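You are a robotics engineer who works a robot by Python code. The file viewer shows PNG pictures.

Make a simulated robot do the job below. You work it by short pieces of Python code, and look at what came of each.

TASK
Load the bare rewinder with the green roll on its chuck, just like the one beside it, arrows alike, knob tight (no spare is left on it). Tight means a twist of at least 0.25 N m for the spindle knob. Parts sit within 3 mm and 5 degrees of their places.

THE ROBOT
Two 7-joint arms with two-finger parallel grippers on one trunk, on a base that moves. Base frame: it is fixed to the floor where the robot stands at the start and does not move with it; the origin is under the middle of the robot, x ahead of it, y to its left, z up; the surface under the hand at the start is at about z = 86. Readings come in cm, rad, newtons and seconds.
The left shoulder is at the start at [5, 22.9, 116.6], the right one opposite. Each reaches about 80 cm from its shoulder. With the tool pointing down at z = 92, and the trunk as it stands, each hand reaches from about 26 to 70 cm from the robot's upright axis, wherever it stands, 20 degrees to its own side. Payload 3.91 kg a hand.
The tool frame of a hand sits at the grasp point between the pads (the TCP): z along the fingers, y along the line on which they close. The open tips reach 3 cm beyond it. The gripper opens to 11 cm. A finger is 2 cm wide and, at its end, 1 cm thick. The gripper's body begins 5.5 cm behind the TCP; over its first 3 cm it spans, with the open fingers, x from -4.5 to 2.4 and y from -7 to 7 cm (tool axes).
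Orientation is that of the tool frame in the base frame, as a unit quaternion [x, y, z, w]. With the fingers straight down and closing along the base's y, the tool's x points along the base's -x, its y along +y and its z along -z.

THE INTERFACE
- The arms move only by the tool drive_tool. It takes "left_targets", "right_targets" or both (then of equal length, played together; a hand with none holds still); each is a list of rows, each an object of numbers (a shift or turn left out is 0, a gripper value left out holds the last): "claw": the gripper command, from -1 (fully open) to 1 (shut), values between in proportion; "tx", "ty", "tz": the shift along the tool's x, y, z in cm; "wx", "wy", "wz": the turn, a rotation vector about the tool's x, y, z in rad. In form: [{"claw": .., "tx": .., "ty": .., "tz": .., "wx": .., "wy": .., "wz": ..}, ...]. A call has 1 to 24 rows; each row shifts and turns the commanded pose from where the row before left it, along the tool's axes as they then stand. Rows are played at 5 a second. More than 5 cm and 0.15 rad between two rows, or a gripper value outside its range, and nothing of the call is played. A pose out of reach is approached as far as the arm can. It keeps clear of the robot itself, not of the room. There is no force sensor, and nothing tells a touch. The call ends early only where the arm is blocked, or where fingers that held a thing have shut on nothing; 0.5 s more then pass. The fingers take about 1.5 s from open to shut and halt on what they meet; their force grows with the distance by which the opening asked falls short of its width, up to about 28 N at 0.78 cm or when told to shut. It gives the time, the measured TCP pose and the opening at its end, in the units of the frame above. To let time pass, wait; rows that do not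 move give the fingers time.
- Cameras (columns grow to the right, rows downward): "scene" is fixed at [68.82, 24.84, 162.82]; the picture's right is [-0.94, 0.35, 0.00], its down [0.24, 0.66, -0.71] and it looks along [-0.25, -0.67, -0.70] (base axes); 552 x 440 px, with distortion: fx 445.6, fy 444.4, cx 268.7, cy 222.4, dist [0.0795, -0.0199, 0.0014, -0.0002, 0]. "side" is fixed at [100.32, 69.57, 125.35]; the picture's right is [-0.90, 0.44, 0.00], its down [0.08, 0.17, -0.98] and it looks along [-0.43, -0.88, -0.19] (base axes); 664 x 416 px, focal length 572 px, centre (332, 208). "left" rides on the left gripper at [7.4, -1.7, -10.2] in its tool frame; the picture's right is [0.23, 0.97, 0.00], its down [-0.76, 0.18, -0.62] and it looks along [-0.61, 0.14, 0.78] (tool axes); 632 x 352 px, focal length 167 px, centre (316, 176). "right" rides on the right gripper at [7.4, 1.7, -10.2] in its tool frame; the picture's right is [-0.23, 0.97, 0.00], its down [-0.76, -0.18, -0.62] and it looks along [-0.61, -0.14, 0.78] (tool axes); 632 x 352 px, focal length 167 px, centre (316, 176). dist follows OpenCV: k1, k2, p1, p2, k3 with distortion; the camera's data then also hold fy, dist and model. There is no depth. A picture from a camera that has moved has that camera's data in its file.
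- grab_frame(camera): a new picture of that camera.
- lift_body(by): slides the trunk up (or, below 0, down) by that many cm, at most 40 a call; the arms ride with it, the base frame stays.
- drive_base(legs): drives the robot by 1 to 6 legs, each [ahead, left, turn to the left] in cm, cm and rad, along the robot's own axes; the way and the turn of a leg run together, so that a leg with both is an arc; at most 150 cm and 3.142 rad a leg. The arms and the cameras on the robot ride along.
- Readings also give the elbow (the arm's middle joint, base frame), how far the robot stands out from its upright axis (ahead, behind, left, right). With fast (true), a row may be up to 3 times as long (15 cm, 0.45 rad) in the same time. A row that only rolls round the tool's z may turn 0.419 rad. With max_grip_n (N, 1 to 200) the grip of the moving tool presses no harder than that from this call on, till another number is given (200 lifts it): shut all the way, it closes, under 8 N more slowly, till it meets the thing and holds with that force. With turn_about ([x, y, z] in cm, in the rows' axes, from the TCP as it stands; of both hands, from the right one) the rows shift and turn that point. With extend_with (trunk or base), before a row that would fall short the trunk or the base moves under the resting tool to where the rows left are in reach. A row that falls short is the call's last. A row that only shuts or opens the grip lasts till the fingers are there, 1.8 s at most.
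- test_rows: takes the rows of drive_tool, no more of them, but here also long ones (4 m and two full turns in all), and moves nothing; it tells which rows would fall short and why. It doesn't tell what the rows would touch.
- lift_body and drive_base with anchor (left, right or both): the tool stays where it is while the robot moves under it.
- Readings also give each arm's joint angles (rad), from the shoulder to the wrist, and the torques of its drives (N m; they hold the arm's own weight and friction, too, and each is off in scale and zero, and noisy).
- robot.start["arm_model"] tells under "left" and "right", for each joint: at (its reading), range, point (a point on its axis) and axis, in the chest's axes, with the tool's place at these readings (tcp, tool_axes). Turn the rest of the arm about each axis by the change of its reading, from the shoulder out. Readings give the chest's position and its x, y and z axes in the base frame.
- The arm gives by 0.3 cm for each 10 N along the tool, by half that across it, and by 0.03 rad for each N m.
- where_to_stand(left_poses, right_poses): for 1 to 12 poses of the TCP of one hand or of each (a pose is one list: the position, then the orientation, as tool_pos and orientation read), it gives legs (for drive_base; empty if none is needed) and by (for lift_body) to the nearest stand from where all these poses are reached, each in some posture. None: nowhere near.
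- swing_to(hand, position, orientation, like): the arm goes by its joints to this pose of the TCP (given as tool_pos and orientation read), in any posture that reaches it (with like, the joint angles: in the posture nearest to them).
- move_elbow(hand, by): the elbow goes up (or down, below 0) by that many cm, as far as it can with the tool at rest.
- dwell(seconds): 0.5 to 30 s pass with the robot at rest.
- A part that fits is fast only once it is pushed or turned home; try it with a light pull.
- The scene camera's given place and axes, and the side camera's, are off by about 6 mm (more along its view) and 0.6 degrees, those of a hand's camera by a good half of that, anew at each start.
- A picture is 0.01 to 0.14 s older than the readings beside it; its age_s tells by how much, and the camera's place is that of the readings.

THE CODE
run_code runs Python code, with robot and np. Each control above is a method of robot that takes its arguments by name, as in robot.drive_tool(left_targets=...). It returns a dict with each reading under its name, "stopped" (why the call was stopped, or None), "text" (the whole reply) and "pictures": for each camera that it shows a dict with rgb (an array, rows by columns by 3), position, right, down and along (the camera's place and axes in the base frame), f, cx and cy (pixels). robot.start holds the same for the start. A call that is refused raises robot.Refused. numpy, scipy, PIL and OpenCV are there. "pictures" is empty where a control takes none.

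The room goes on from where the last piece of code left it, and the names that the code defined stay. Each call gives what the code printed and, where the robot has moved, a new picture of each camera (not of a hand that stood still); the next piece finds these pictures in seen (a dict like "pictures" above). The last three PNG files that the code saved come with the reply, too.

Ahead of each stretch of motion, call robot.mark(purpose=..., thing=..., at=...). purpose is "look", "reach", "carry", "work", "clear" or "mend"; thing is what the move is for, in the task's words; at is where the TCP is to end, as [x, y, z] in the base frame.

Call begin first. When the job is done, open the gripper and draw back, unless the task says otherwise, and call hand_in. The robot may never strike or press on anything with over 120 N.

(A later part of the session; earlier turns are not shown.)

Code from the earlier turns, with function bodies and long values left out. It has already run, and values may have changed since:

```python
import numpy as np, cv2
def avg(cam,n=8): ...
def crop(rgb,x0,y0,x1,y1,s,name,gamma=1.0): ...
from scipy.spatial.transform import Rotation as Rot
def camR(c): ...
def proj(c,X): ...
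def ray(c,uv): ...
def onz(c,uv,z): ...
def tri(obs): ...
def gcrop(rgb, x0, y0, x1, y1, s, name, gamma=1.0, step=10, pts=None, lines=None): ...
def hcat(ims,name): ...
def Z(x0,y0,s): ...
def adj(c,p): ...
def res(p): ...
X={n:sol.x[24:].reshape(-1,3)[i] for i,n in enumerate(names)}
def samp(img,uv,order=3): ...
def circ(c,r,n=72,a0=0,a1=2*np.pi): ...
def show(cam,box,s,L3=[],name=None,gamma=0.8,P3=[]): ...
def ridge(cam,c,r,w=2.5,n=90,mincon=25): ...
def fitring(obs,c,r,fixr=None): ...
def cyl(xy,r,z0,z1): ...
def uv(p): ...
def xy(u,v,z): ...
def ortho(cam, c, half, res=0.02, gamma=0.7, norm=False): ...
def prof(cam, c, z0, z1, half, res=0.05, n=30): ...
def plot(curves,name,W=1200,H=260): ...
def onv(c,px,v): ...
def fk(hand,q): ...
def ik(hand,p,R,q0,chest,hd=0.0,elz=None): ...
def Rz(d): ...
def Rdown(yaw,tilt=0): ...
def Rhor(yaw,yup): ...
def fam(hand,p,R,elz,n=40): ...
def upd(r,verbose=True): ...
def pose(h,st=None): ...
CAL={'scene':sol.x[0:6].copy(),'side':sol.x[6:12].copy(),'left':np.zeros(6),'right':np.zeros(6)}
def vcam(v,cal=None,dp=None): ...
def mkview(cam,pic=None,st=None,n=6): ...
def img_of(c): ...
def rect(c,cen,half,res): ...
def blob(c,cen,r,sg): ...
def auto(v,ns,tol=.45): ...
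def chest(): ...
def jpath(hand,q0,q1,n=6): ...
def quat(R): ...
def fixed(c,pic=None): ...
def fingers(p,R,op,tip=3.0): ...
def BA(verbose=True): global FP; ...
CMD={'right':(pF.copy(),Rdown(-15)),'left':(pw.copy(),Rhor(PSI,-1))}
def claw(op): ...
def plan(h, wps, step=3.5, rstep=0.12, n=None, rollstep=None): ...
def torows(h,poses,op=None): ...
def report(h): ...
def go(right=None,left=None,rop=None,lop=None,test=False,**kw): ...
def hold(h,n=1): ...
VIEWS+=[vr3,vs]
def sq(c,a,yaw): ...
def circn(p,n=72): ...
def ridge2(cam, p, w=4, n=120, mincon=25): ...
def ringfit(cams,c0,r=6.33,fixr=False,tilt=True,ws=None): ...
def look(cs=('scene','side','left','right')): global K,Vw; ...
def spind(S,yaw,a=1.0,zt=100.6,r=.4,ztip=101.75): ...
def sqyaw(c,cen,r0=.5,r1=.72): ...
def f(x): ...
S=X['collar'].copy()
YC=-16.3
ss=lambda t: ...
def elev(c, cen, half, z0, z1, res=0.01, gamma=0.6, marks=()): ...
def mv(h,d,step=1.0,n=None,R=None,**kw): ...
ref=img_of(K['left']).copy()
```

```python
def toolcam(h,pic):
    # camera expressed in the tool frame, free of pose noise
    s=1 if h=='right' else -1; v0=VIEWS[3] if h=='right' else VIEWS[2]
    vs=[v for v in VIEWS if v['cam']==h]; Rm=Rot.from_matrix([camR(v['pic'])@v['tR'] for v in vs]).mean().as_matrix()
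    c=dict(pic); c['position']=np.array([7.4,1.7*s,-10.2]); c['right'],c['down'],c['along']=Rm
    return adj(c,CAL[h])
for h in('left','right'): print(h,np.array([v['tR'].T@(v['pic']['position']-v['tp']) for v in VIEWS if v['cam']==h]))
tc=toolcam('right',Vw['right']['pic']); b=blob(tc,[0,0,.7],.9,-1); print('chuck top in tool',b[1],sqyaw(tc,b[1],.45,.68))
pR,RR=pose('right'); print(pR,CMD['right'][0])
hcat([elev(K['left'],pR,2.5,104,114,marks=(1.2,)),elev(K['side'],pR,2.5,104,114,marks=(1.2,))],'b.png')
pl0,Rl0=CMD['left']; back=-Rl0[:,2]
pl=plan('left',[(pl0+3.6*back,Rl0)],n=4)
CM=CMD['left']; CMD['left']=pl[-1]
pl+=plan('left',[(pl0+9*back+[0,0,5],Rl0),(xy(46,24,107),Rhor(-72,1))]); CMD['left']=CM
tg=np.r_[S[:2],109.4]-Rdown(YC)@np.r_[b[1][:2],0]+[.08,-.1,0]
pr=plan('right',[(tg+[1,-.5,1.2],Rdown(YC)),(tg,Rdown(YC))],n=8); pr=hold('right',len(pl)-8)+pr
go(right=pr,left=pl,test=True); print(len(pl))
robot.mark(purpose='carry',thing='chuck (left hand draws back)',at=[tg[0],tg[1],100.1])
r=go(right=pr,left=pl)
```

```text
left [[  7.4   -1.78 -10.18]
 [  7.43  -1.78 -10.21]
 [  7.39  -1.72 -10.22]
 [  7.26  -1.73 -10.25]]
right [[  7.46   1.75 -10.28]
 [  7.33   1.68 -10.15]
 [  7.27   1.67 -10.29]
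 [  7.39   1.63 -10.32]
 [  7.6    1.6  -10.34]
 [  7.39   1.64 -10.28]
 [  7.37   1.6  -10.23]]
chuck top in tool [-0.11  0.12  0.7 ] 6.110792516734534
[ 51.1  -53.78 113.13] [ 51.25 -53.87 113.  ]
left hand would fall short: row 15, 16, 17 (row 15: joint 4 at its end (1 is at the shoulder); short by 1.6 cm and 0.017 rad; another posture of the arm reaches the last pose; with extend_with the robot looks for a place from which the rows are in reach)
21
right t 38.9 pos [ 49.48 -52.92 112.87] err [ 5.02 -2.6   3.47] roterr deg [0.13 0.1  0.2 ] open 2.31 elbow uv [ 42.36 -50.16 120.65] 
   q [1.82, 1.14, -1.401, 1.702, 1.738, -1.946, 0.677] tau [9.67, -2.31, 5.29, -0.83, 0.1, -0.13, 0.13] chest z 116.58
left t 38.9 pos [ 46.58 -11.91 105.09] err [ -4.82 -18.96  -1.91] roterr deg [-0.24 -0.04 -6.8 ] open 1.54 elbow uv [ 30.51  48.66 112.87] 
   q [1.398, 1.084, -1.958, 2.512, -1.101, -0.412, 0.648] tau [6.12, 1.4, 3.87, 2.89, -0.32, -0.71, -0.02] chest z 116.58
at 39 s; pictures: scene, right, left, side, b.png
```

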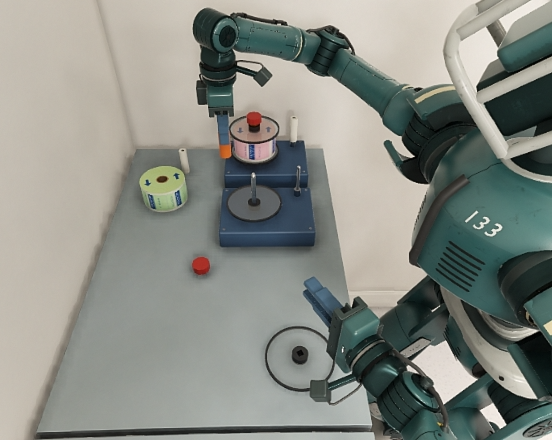

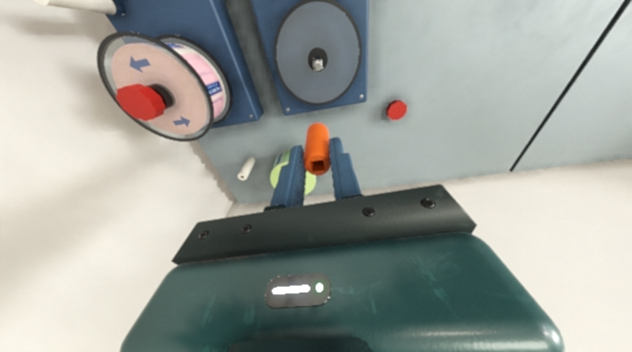

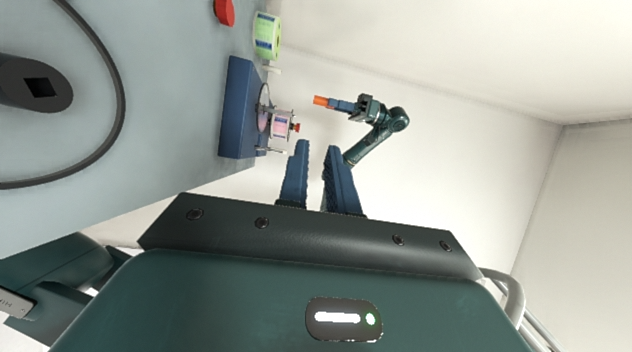

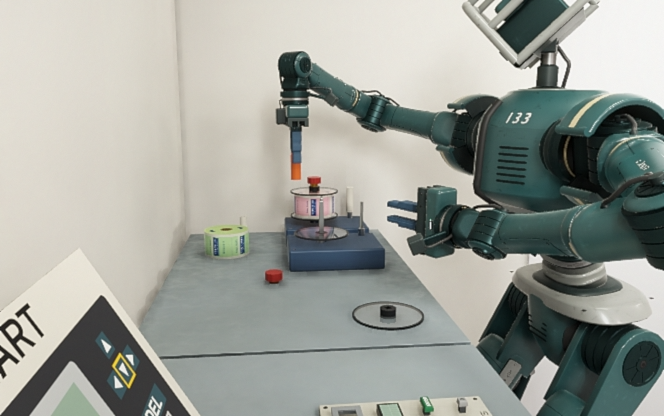

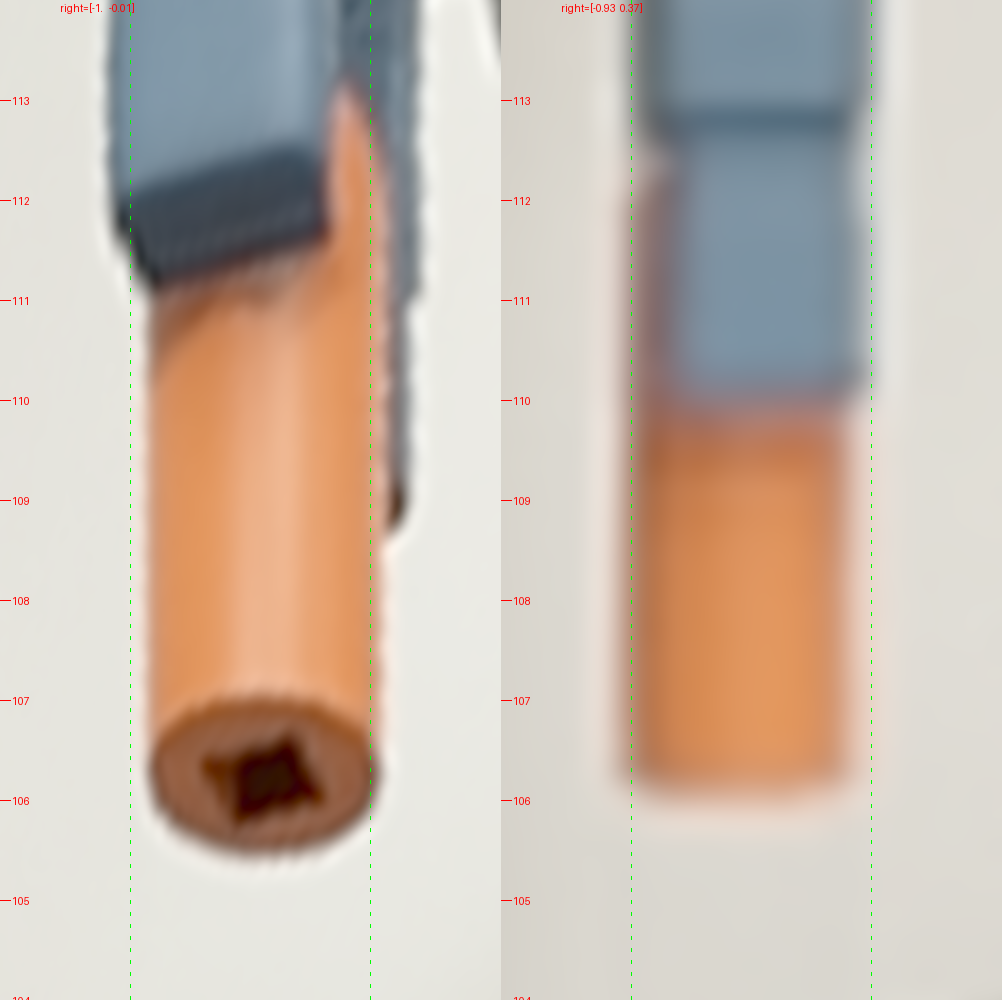

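```python
print(r['text'][:600]); print(pr[14][0],pl[14][0])
CMD['right']=pr[14]; CMD['left']=pose('left')
def go(right=None,left=None,rop=None,lop=None,test=False,**kw):
    a={}
    if right: a['right_targets']=torows('right',right,rop)
    if left: a['left_targets']=torows('left',left,lop)
    t=robot.test_rows(**a)['text']
    if test: print(t); return
    if 'every row is in reach' not in t: raise RuntimeError(t)
    r=upd(robot.drive_tool(**a,**kw),False)
    for h,ps in(('right',right),('left',left)):
        if ps: CMD[h]=(np.array(ps[-1][0]),ps[-1][1]); report(h)
    if r['stopped'] or not r['text'].startswith('t:') or 'short' in r['text']: print('NOTE',r['text'])
    return r
def toolcam(h,pic):
    s=1 if h=='right' else -1
    vs=[v for v in VIEWS if v['cam']==h]; Rm=Rot.from_matrix([camR(v['pic'])@v['tR'] for v in vs]).mean().as_matrix()
    v0=VIEWS[3] if h=='right' else VIEWS[2]
    c=dict(pic); c['position']=v0['tR'].T@(v0['pic']['position']-v0['tp']); c['right'],c['down'],c['along']=camR(v0['pic'])@v0['tR']
    return adj(c,CAL[h])
look()
tc=toolcam('right',Vw['right']['pic']); b=blob(tc,[0,0,.7],.9,-1); print(b[1],tc['position'])
L=cyl([0,0],1.17,1.0,6.9)+[sq([0,0,.8],1.0,4)]+fingers(np.zeros(3),np.eye(3),2.36,2.93)
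hcat([show(tc,(285,115,350,185),11,L,gamma=.7),show(tc,(285,115,350,185),11,[],gamma=.7)],'a.png')
cl=K['left']; ortho(cl,X['F1'],2,.007,.5).save('b.png'); bb=blob(cl,X['F1'],1,-1); print(bb,X['F1']); print(sqyaw(cl,bb[1]))
ringfit([K['scene'],K['side']],np.r_[S[:2],93]); ringfit([K['right']],np.r_[S[:2],93],fixr=True)
```

```text
t: 38.9
left_tool_pos: [46.58, -11.91, 105.09]
left_orientation: [0.702, 0.069, 0.069, 0.705]
left_opening: 1.54
left_joint angles: [1.398, 1.084, -1.958, 2.512, -1.101, -0.412, 0.648]
left_joint torques: [6.12, 1.4, 3.87, 2.89, -0.32, -0.71, -0.02]
left_elbow: [45.15, 35.5, 112.87]
left hand out of reach, approached as far as the arm can: row 15 (row 15: joint 4 at its end (1 is at the shoulder); short by 1.0 cm and 0.0 rad)
right_tool_pos: [49.48, -52.92, 112.87]
right_orientation: [0.14, 0.99, 0.001, -0.001]
right_opening: 2.31
right_joint angles: [1.82, 1.14, -1.401, 1.702, 1.738, -1.946, 
[ 49.58 -52.97 112.76] [ 46.71 -11.28 105.45]
[-0.13  0.17  0.7 ] [  7.59   1.77 -10.53]
None [ 48.49 -13.36  87.57]
Traceback (most recent call last):
  File "code36", line 26, in <module>
    cl=K['left']; ortho(cl,X['F1'],2,.007,.5).save('b.png'); bb=blob(cl,X['F1'],1,-1); print(bb,X['F1']); print(sqyaw(cl,bb[1]))
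                                                                                                                         ~~^^^
TypeError: 'NoneType' object is not subscriptable
at 39 s; pictures: a.png, b.png
```

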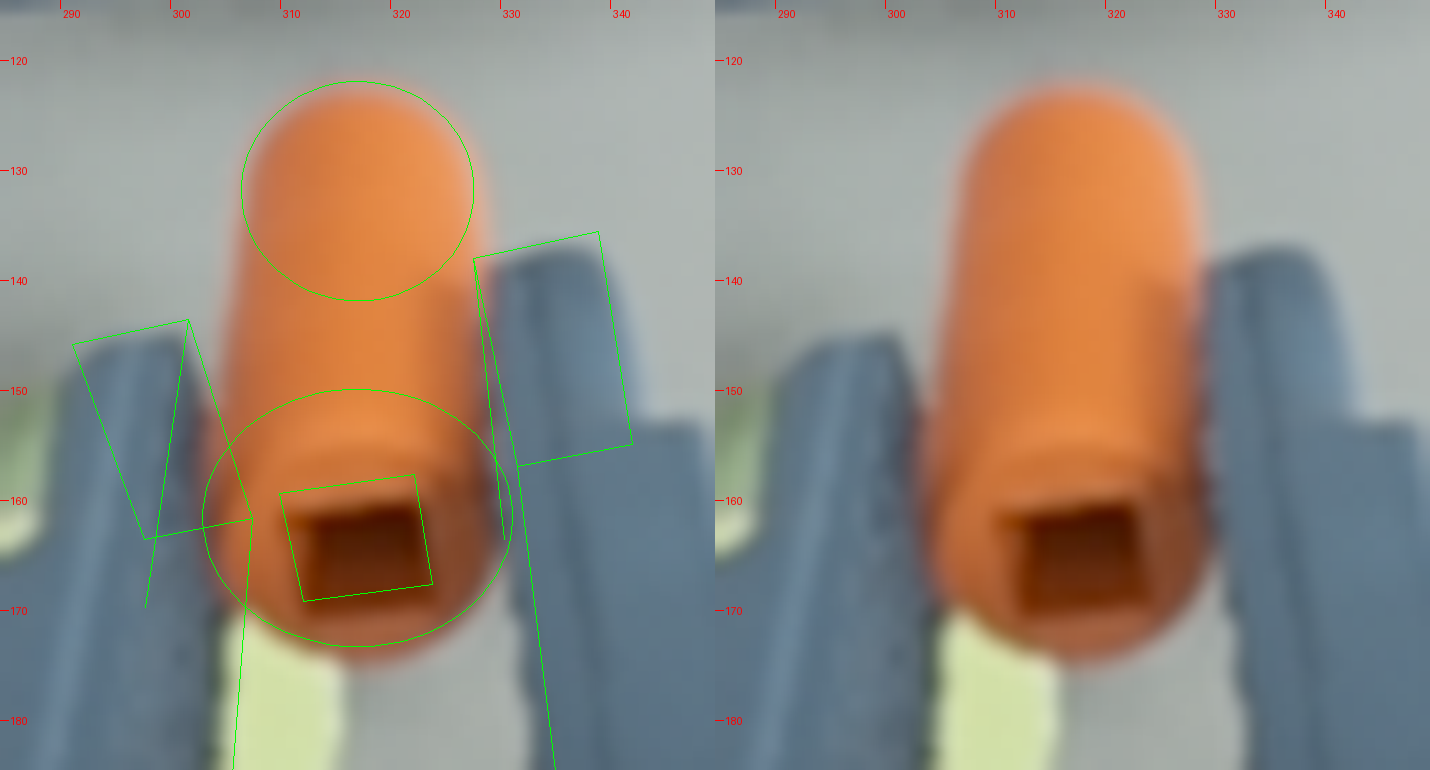

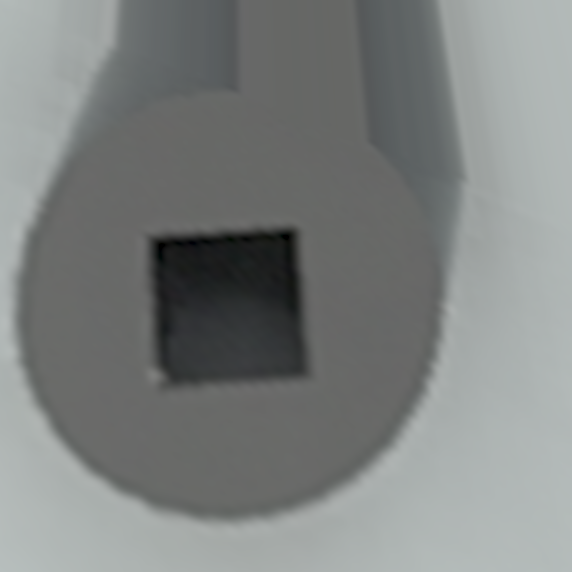

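```python
vl5=Vw['left']; vl5['obs']['F1']=(proj(cl,X['F1']+[(230-286)*.007,-(307.3-286)*.007,0])[0],.4); VIEWS.append(vl5)
vr7=Vw['right']; auto(vr7,['C','D','C2','white'],.5); VIEWS.append(vr7)
NOMP={'right':np.array([7.39,1.70,-10.24]),'left':np.array([7.39,-1.70,-10.24])}
NOMR={h:Rot.from_matrix([camR(v['pic'])@v['tR'] for v in VIEWS if v['cam']==h]).mean().as_matrix() for h in NOMP}
def fuse(v):
    if 'tp' not in v or v.get('fused'): return v
    h=v['cam']; pic=dict(v['pic']); R=Rot.from_matrix([v['tR'],camR(pic).T@NOMR[h]]).mean().as_matrix()
    tp=(v['tp']+pic['position']-R@NOMP[h])/2
    pic['position']=tp+R@NOMP[h]; pic['right'],pic['down'],pic['along']=NOMR[h]@R.T
    v.update(pic=pic,tp=tp,tR=R,fused=True); return v
for v in VIEWS: fuse(v)
_mk=mkview
def mkview(*a,**k): return fuse(_mk(*a,**k))
BA(); S=X['collar'].copy()
print(np.array([v['dp'][:3] for v in VIEWS if 'tp' in v]))
look(); tc=toolcam('right',Vw['right']['pic'])
ringfit([K['scene'],K['side']],np.r_[S[:2],93]); ringfit([vcam(vr7)],np.r_[S[:2],93],fixr=True)
hcat([show(tc,(285,115,350,185),11,L,gamma=.7),ortho(vcam(vr7),np.r_[S[:2],101.75],1.5,.005)],'a.png')
```

```text
0 scene rms 0.19 {}; 1 side rms 0.28 {}; 2 left rms 0.24 {}; 3 right rms 0.33 {}; 4 left rms 0.15 {}; 5 right rms 0.15 {}; 7 right rms 0.16 {}; 8 right rms 0.04 {}; 9 scene rms 0.20 {}; 10 left rms 0.10 {}; 11 right rms 0.12 {}; 12 right rms 0.04 {}; 13 right rms 0.10 {}; 14 left rms 0.12 {}; 15 right rms 0.13 {}; fing 0.28; fing 0.21; [0.95 5.58 2.96]
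scene [-0.11 -0.44 -0.19 -0.23  0.05 -0.4 ] [0.19 0.13 0.23 0.12 0.12 0.08]
side [ 0.09  0.12 -0.15  0.04 -0.07 -0.24] [0.26 0.24 0.26 0.11 0.17 0.09]
left [-0.13 -0.08  0.36 -0.29  0.05  0.25] [0.05 0.04 0.06 0.09 0.1  0.09]
right [ 0.2   0.07 -0.3   0.41  0.17  0.31] [0.05 0.04 0.06 0.08 0.1  0.08]
A [ 30.06 -51.86  91.15] 0.07 | B [ 34.68 -39.11  91.15] 0.07 | B2 [ 27.54 -58.84  91.15] 0.07 | C [ 53.11 -45.83  91.15] 0.06 | C2 [ 46.02 -65.5   91.14] 0.07 | D [ 48.52 -58.63  91.15] 0.07 | F1 [ 48.38 -13.31  87.67] 0.07 | F2 [ 68.45 -20.53  87.74] 0.10 | F2b [ 63.4  -16.8   87.63] 0.11 | chuck [ 48.33 -38.09  92.35] 0.06 | collar [ 44.44 -50.02  91.6 ] 0.10 | knob [ 60.19 -40.07  88.39] 0.18 | knobM [ 37.23 -69.66 103.5 ] 0.23 | pin [ 32.86 -51.09  99.5 ] 0.18 | roll [ 62.72 -67.07  92.27] 0.08 | tip [ 44.3  -49.86 101.8 ] 0.16 | white [ 55.33 -76.29  93.15] 0.12 | whiteM [ 25.72 -70.92  99.84] 0.13 | 
[[ 0.    0.03 -0.01]
 [ 0.02  0.01  0.06]
 [-0.03 -0.    0.02]
 [-0.01 -0.01 -0.04]
 [-0.    0.   -0.  ]
 [-0.12  0.02 -0.03]
 [-0.    0.03 -0.  ]
 [ 0.05  0.03 -0.03]
 [-0.04  0.04  0.02]
 [ 0.01 -0.1   0.05]
 [ 0.02 -0.02  0.01]
 [ 0.05 -0.04  0.02]
 [ 0.02 -0.   -0.05]]
ring [ 44.38 -49.92  92.96   6.29] tilt deg [0.34 0.11] rms 0.19 [38, 44]
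ring [ 44.55 -49.91  92.84   6.33] tilt deg [-0.44  1.89] rms 0.13 [12]
at 39 s; pictures: a.png
```

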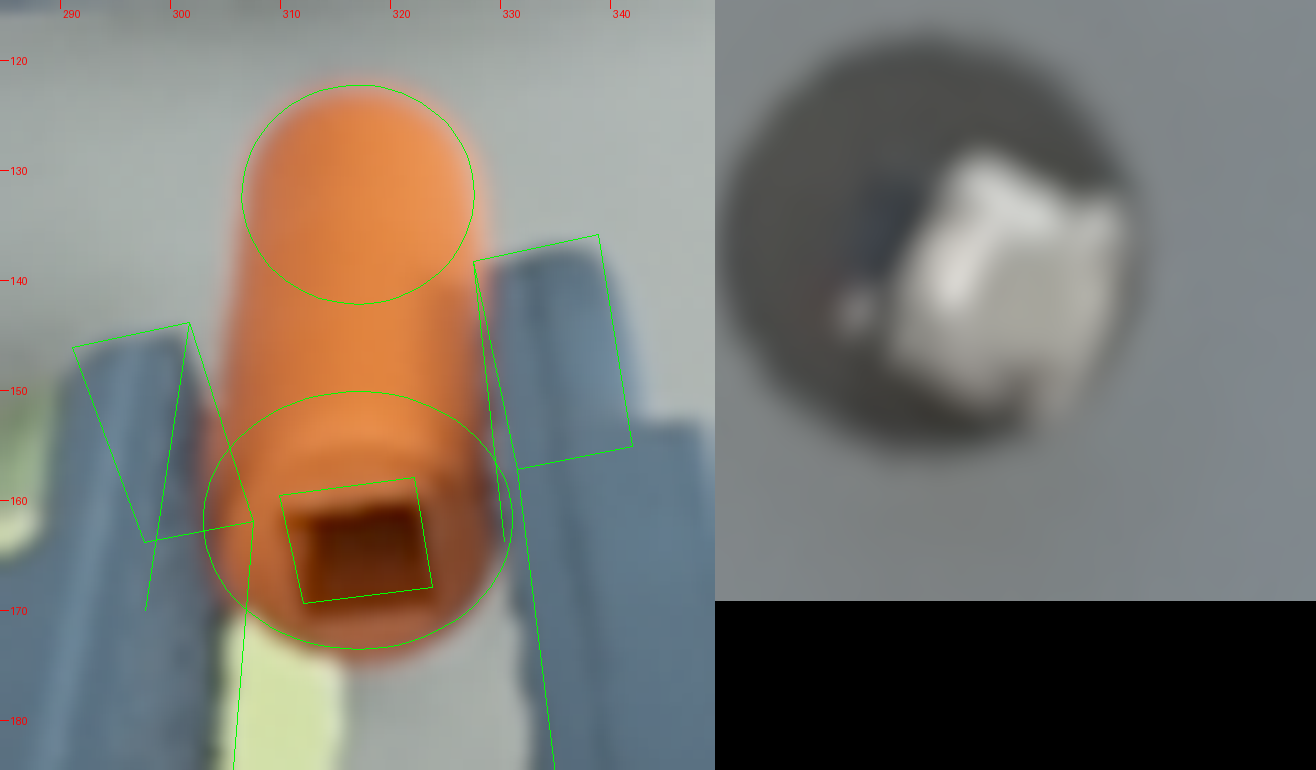

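```python
YC=-15.7
tg=np.r_[S[:2],109.25]-Rdown(YC)@np.array([-.07,0,0])+[.04,-.1,0]
pr=plan('right',[(tg+[1,-.5,1.2],Rdown(YC)),(tg,Rdown(YC))],n=8)
pl=plan('left',[(xy(52,13,106),Rhor(-68,1)),(xy(52,25,107),Rhor(-60,1))],n=8)
r=go(right=pr,left=pl)
def chk(z0=96,z1=106,marks=(.47,1.17),cen=None,half=2):
    look(); cen=S if cen is None else cen
    hcat([elev(K[c],cen,half,z0,z1,marks=marks,res=.0125) for c in('side','scene','left','right')],'a.png'); print('fused tcp',Vw['right']['tp'])
chk(93,106)
```

```text
right t 41.0 pos [ 44.39 -50.06 109.14] err [-0.03  0.04 -0.11] roterr deg [-0.11  0.02  0.07] open 2.31 elbow uv [ 39.05 -52.9  119.1 ] 
   q [1.758, 1.293, -1.391, 1.997, 1.773, -1.873, 0.806] tau [7.72, -1.35, 5.13, -1.12, 0.2, -0.13, 0.13] chest z 116.58
left t 41.0 pos [ 57.53   5.58 107.15] err [ 0.14 -0.39  0.15] roterr deg [ 0.36 -0.07 -0.  ] open 1.54 elbow uv [ 12.75  50.68 116.64] 
   q [1.318, 1.688, -1.721, 2.354, -2.271, -0.328, 1.976] tau [3.61, 2.92, 4.89, 1.61, 0.08, -1.15, -0.02] chest z 116.58
fused tcp [ 44.39 -50.06 109.18]
at 41 s; pictures: scene, right, left, side, a.png
```

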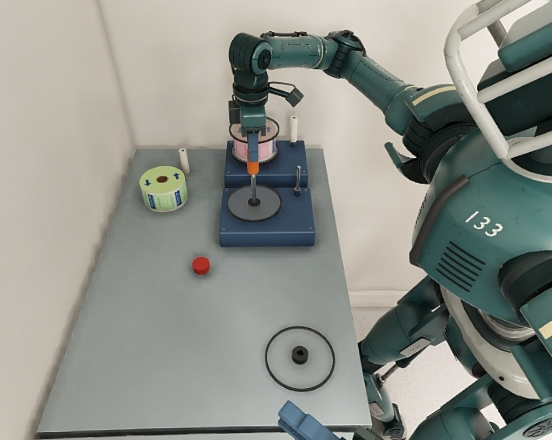

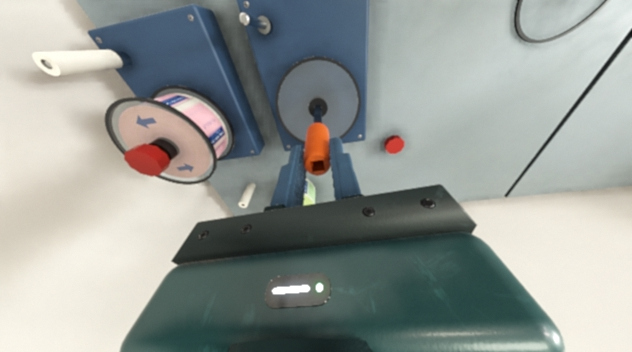

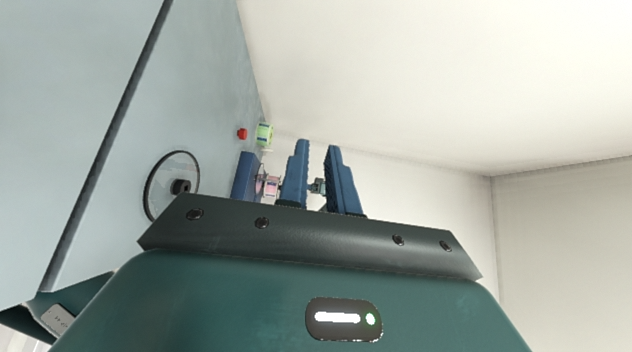

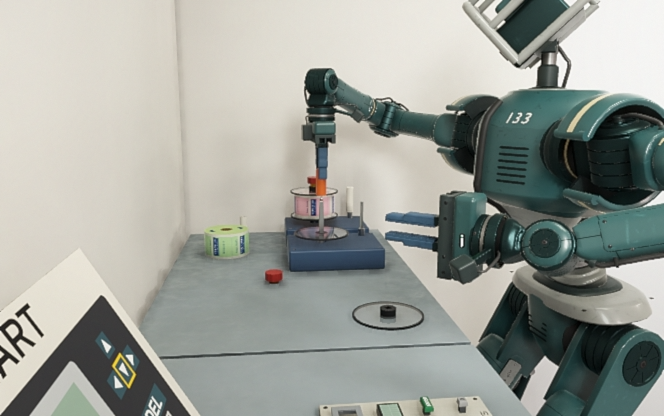

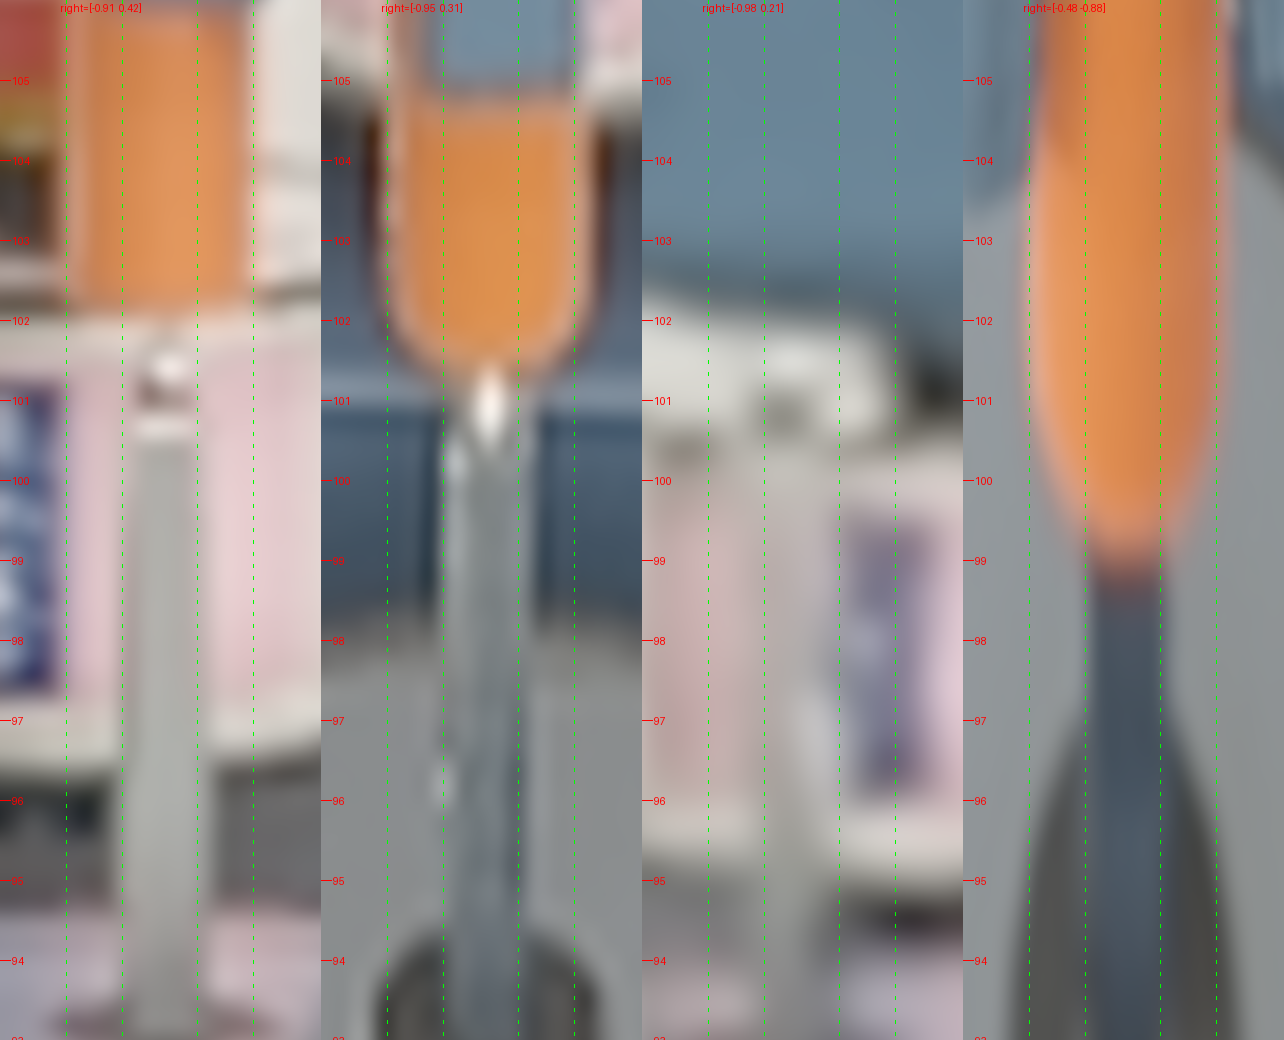

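```python
vr8=Vw['right']; auto(vr8,['A','B2','C','whiteM','white'],.5); VIEWS.append(vr8)
tc=toolcam('right',vr8['pic']); b0=blob(tc,[0,0,.7],.9,-1)[1]
r=mv('right',[-.02,0,-2.1],n=5)
look(('right',)); b1=blob(toolcam('right',Vw['right']['pic']),[0,0,.7],.9,-1)[1]; print(b0,b1,Vw['right']['tp'])
```

```text
miss right A None
right t 42.2 pos [ 44.28 -50.04 107.04] err [-0.12  0.06 -0.11] roterr deg [ 0.    0.   -0.04] open 2.31 elbow uv [ 38.42 -52.87 118.03] 
   q [1.712, 1.312, -1.408, 2.021, 1.738, -1.82, 0.799] tau [7.63, -0.43, 5.1, -0.55, 0.08, -0.15, 0.1] chest z 116.58
[-0.14  0.13  0.7 ] [-0.14  0.16  0.7 ] [ 44.35 -50.07 107.03]
at 42 s; pictures: scene, right, side
```

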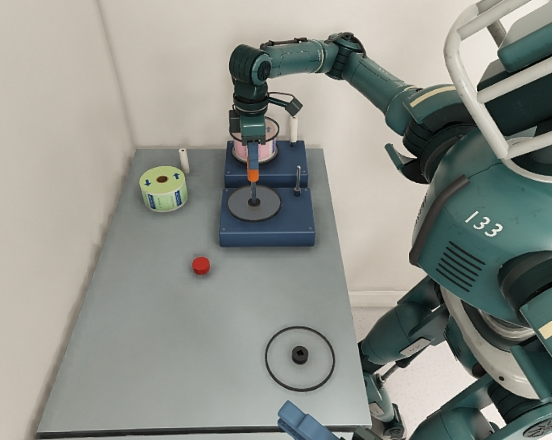

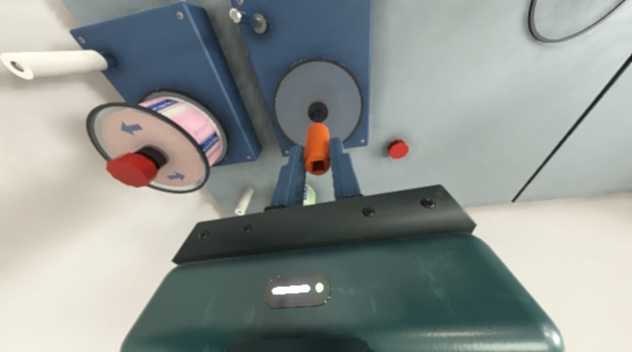

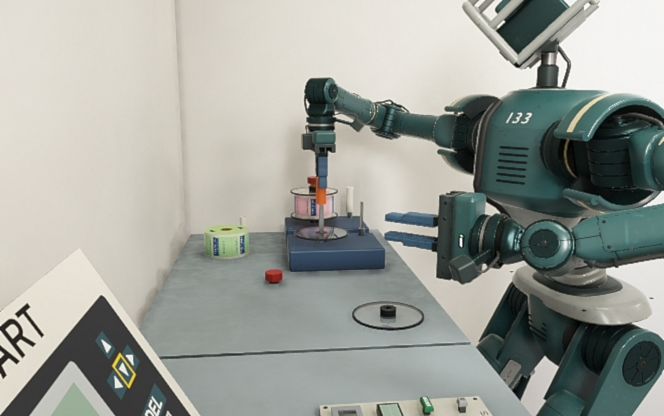

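```python
r=mv('right',[0,0,-7.2],step=1.3)
look(); b1=blob(toolcam('right',Vw['right']['pic']),[0,0,.7],.9,-1); print(b1,Vw['right']['tp'])
hcat([elev(K['side'],S,7,90,104,res=.02,marks=(1.17,)),gcrop(img_of(K['right']),270,100,370,210,6,None)],'a.png')
```

```text
right t 43.9 pos [ 44.48 -50.06 100.05] err [0.08 0.04 0.1 ] roterr deg [0.   0.   0.07] open 2.31 elbow uv [ 37.76 -53.78 116.57] 
   q [1.562, 1.347, -1.475, 2.066, 1.611, -1.646, 0.785] tau [4.46, 1.42, 3.3, -0.24, -0.27, -0.19, 0.18] chest z 116.49
(array([326.01, 164.3 ]), array([-0.09,  0.69,  0.7 ])) [ 44.43 -50.05 100.07]
at 44 s; pictures: scene, right, side, a.png
```

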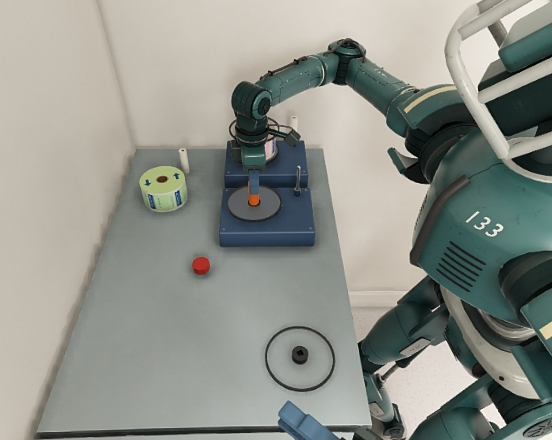

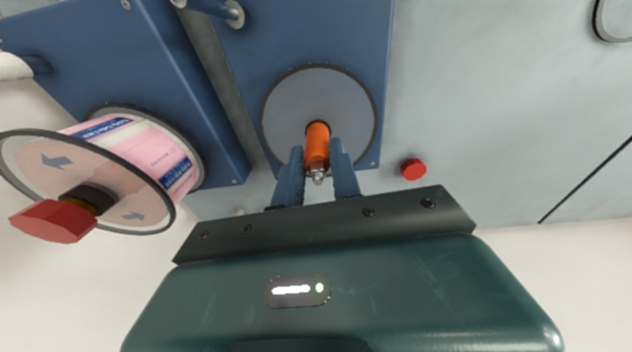

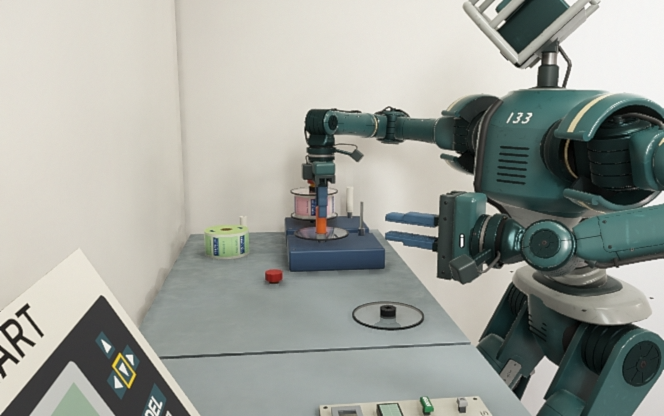

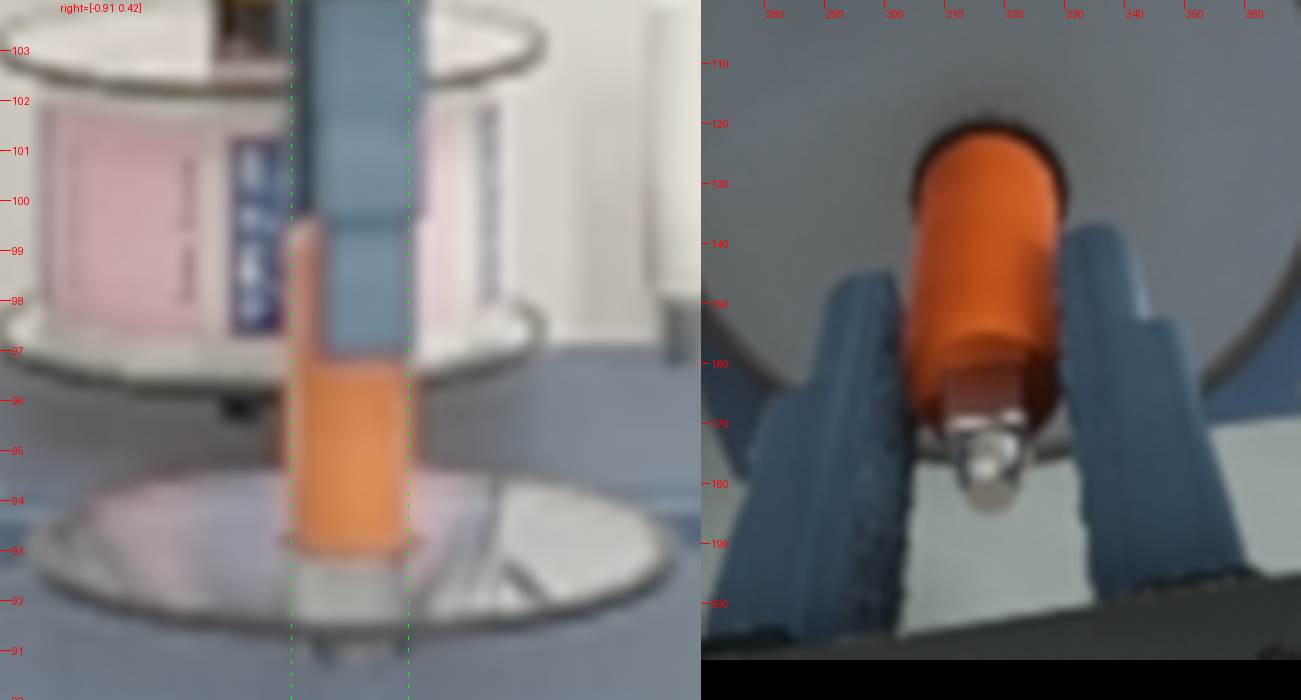

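```python
SEAT=Vw['right']['tp'].copy()
robot.mark(purpose='clear',thing='chuck',at=(CMD['right'][0]+[3,-.9,.5]).tolist())
r=go(right=hold('right'),rop=4.0)
RC=X['roll'].copy()
robot.mark(purpose='reach',thing='green roll',at=[RC[0]-1.9,RC[1],90.3])
p0=CMD['right'][0]
pr=plan('right',[(p0+3.5*Rz(YC)[:,0]+[0,0,.6],Rdown(YC+1)),(np.array([RC[0]-4.5,RC[1]+2.5,98.5]),Rdown(-1)),(np.array([RC[0]-3.6,RC[1],96.3]),Rdown(0))])
r=go(right=pr,rop=11)
look(); vr9=Vw['right']; auto(vr9,['roll','white'],.6); VIEWS.append(vr9); BA(False); cr=vcam(vr9); RC=X['roll'].copy(); print(RC,X['white'],vr9['tp'],vr9['dp'][:3])
hcat([show(cr,(220,90,420,220),4,cyl(RC,5.5,86.1,RC[2])+[circ(RC,1.25)]),ortho(cr,RC,6.5,.02)],'a.png')
```

```text
right t 44.7 pos [ 44.48 -50.11  99.81] err [ 0.08 -0.01 -0.14] roterr deg [-0.02 -0.11  0.07] open 4.03 elbow uv [ 37.69 -53.62 116.56] 
   q [1.557, 1.349, -1.478, 2.066, 1.606, -1.639, 0.784] tau [7.97, 0.8, 5.35, 0.14, 0.17, -0.08, 0.16] chest z 116.64
right t 47.0 pos [ 58.94 -66.97  96.4 ] err [-0.18  0.1   0.1 ] roterr deg [0.34 0.34 0.  ] open 10.99 elbow uv [ 48.38 -45.33 115.58] 
   q [1.513, 0.918, -1.503, 0.925, 1.534, -1.571, -0.201] tau [13.16, 1.49, 4.27, 0.46, 0.02, -0.01, 0.17] chest z 116.65
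[ 62.72 -67.08  92.24] [ 55.35 -76.3   93.13] [ 58.96 -67.05  96.35] [-0.01 -0.    0.02]
at 47 s; pictures: scene, right, side, a.png
```

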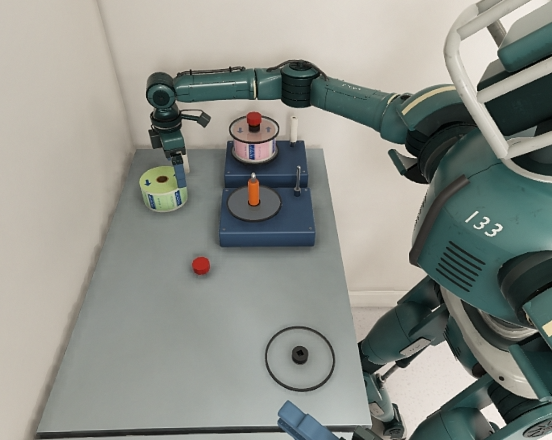

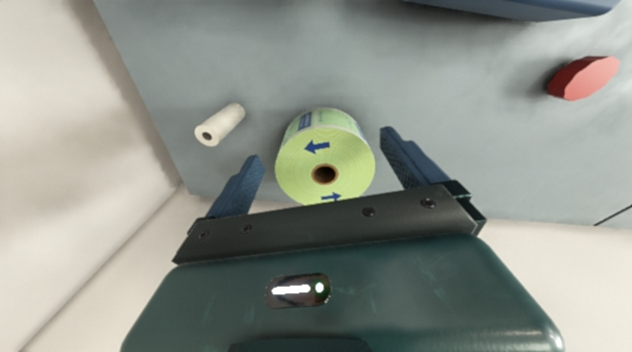

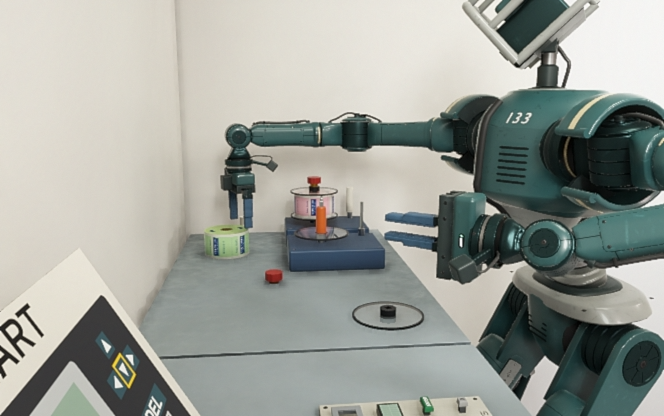

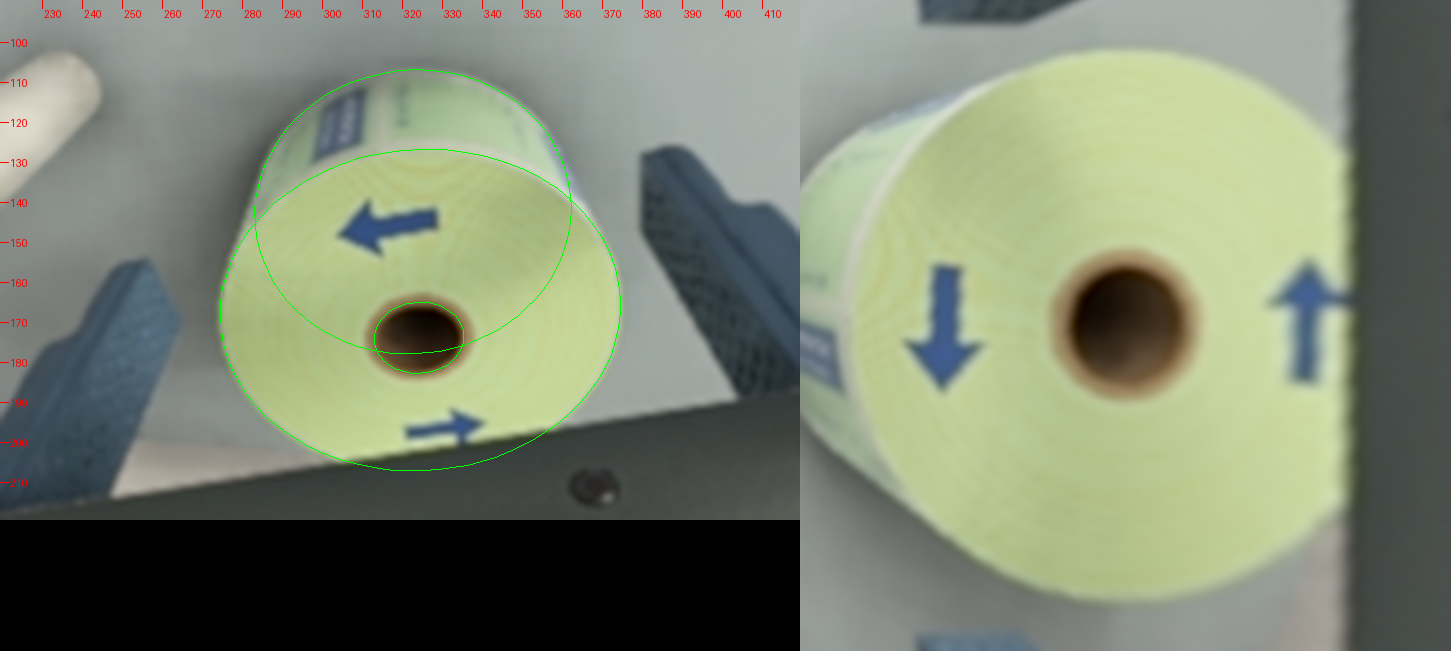

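```python
e=np.array([.14,-.03,0])
pr=plan('right',[(np.array([RC[0]-3.3,RC[1],92.5])+e,Rdown(0)),(np.array([RC[0]-2.9,RC[1],90.5])+e,Rdown(0)),(np.array([RC[0]-2.0,RC[1],90.3])+e,Rdown(0))],step=1.5)
r=go(right=pr)
def rollin(z=-1.95):
    look(('right',)); tc=toolcam('right',Vw['right']['pic']); return tc
tc=rollin(); tp=Vw['right']['tp']; c=Vw['right']['tR'].T@(RC-tp); print(tp,c)
show(tc,(220,100,430,230),5,cyl(c,5.54,c[2],c[2]+6.17)+[circ(c,1.2)],'a.png')
```

```text
right t 48.7 pos [ 60.86 -67.07  90.28] err [-0.    0.04 -0.02] roterr deg [ 0.23  0.23 -0.11] open 10.99 elbow uv [ 50.21 -42.76 112.78] 
   q [1.419, 0.803, -1.541, 0.74, 1.562, -1.443, -0.271] tau [14.17, 1.87, 3.56, 0.47, 0.18, -0.07, 0.17] chest z 116.66
[ 60.88 -67.02  90.25] [-1.83 -0.06 -1.99]
at 49 s; pictures: scene, right, side, a.png
```

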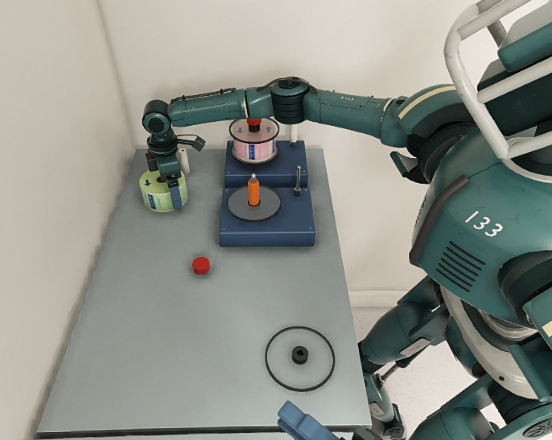

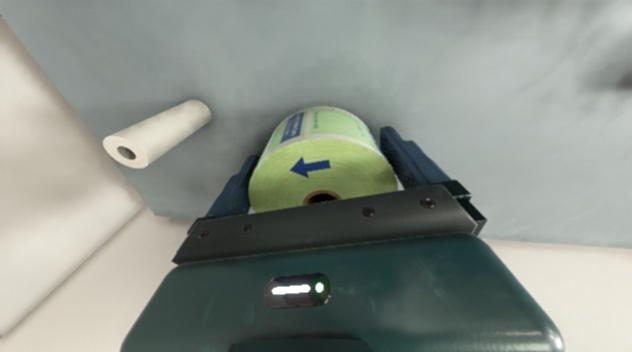

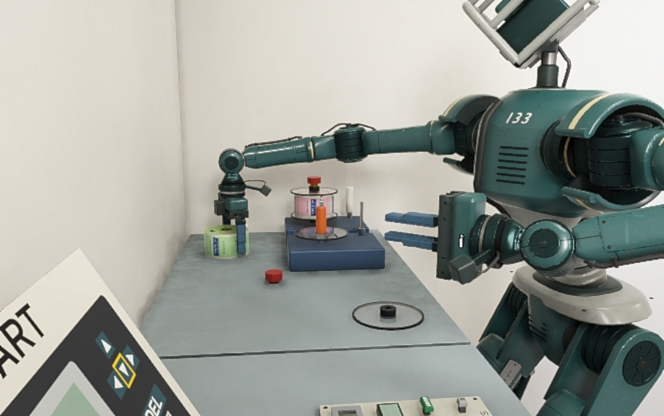

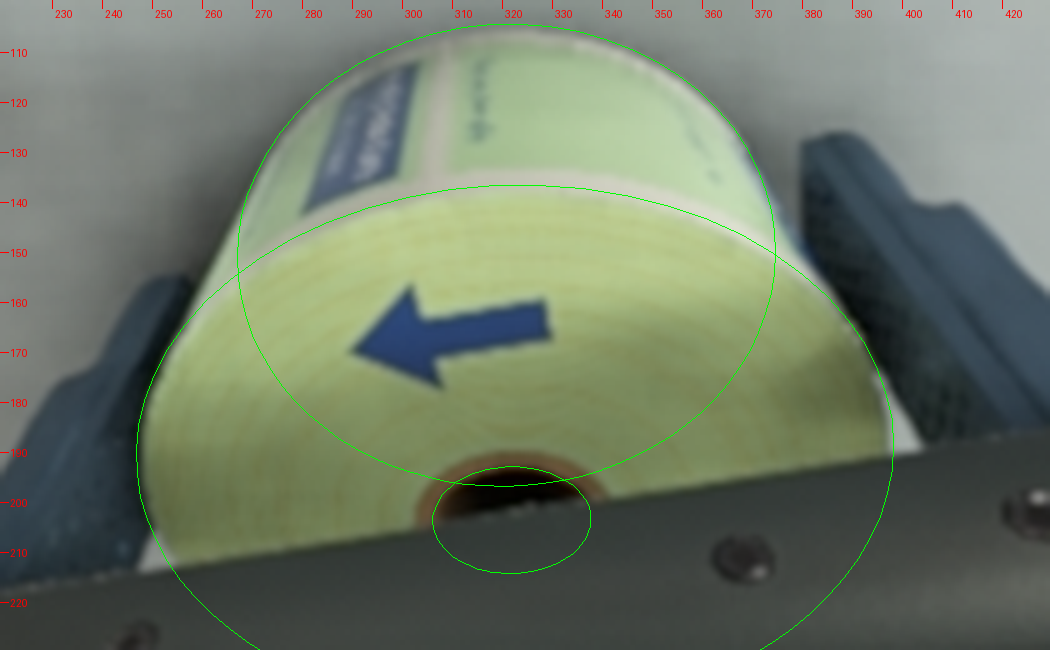

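```python
vr10=Vw['right']; auto(vr10,['white'],.6); VIEWS.append(vr10)
g0=img_of(tc).mean(2).astype(np.float32)
def track(g0,g1,box):
    x0,y0,x1,y1=box; W=np.array([[1,0,x0],[0,1,y0]],np.float32)
    cc,W=cv2.findTransformECC(g0[y0:y1,x0:x1].copy(),g1,W,cv2.MOTION_TRANSLATION,(3,100,1e-6),None,1); return W[:,2]-[x0,y0],round(cc,3)
def slip():
    global tc
    tc=rollin(); g1=img_of(tc).mean(2).astype(np.float32); print('arrow',track(g0,g1,(285,152,336,182)),'label',track(g0,g1,(286,118,322,140)),Vw['right']['tp'])
r=go(right=hold('right'),rop=0); slip()
robot.mark(purpose='carry',thing='green roll',at=[42.7,-49.4,97.4])
r=mv('right',[0,0,2],step=1); slip()
```

```text
right t 49.6 pos [ 60.87 -67.06  90.28] err [ 0.01  0.05 -0.02] roterr deg [ 0.23  0.23 -0.11] open 10.88 elbow uv [ 50.25 -42.84 113.31] 
   q [1.419, 0.805, -1.543, 0.742, 1.562, -1.442, -0.269] tau [14.47, 1.91, 3.19, 0.24, -0.01, -0.11, 0.27] chest z 116.66
arrow (array([0.6 , 0.13]), 0.999) label (array([0.67, 0.05]), 0.992) [ 60.89 -67.01  90.25]
right t 51.3 pos [ 60.81 -67.11  92.38] err [-0.05  0.    0.08] roterr deg [ 0.    0.11 -0.11] open 10.88 elbow uv [ 49.92 -43.53 114.24] 
   q [1.456, 0.824, -1.532, 0.782, 1.548, -1.485, -0.248] tau [17.06, 1.9, 4.95, 0.26, 0.16, -0.06, 0.13] chest z 116.66
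arrow (array([0.64, 0.11]), 0.998) label (array([0.66, 0.15]), 0.989) [ 60.82 -67.09  92.39]
at 51 s; pictures: scene, right, side
```

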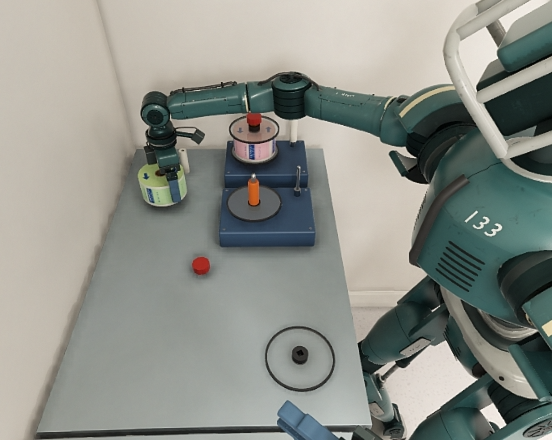

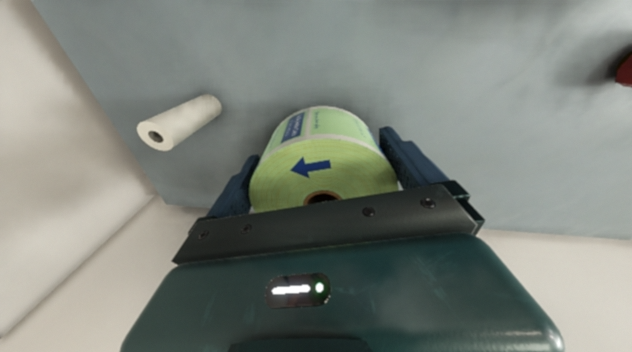

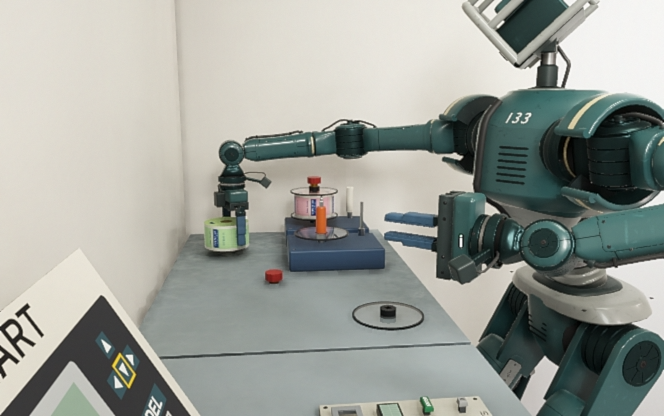

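```python
offR=np.array([-1.87,0,0]); YR=-20.0
SA=np.array([44.46,-50.07,0])   # spindle axis as found by the seated chuck
tg=SA-Rdown(YR)@offR+[0,0,104.2]+[.03,-.02,0]
p0=CMD['right'][0]
pr=plan('right',[(p0+[-2.5,2.5,7.5],Rdown(-3)),(p0*.5+tg*.5+[0,0,8.5],Rdown(-11)),(tg+[.4,-.4,3.3],Rdown(YR)),(tg+[0,0,2.2],Rdown(YR))],step=3)
CM=CMD['right']; CMD['right']=pr[-1]; pr+=plan('right',[(tg,Rdown(YR))],n=4); CMD['right']=CM
for p_,R_ in pr: print(np.round(np.linalg.norm((p_+R_@offR-SA)[:2]),1),round(p_[2]-4.15,1),end=' | ')
assert all(p_[2]-4.15>102.3 for p_,R_ in pr if .45<np.linalg.norm((p_+R_@offR-SA)[:2])<9)
r=go(right=pr); slip()
look(); hcat([elev(K[c],S,7,91,108,res=.02,marks=(1.17,5.5)) for c in('side','scene')],'a.png')
```

```text
24.6 89.5 | 23.7 91.9 | 22.4 94.4 | 20.8 96.6 | 18.9 98.8 | 16.6 100.8 | 14.1 102.2 | 11.6 102.7 | 8.6 103.0 | 5.4 103.2 | 2.5 103.3 | 0.6 103.3 | 0.0 102.2 | 0.0 101.9 | 0.0 101.2 | 0.0 100.4 | 0.0 100.0 | right t 55.1 pos [ 42.7  -49.5  104.25] err [-0.03 -0.05  0.05] roterr deg [-0.09  0.13  0.19] open 10.88 elbow uv [ 36.6  -53.64 117.75] 
   q [1.686, 1.375, -1.464, 2.115, 1.707, -1.747, 0.89] tau [7.97, -0.31, 6.42, -0.48, -0.01, 0.06, 0.17] chest z 116.65
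arrow (array([0.57, 0.03]), 0.959) label (array([ 0.67, -0.12]), 0.978) [ 42.63 -49.48 104.26]
at 55 s; pictures: scene, right, side, a.png
```

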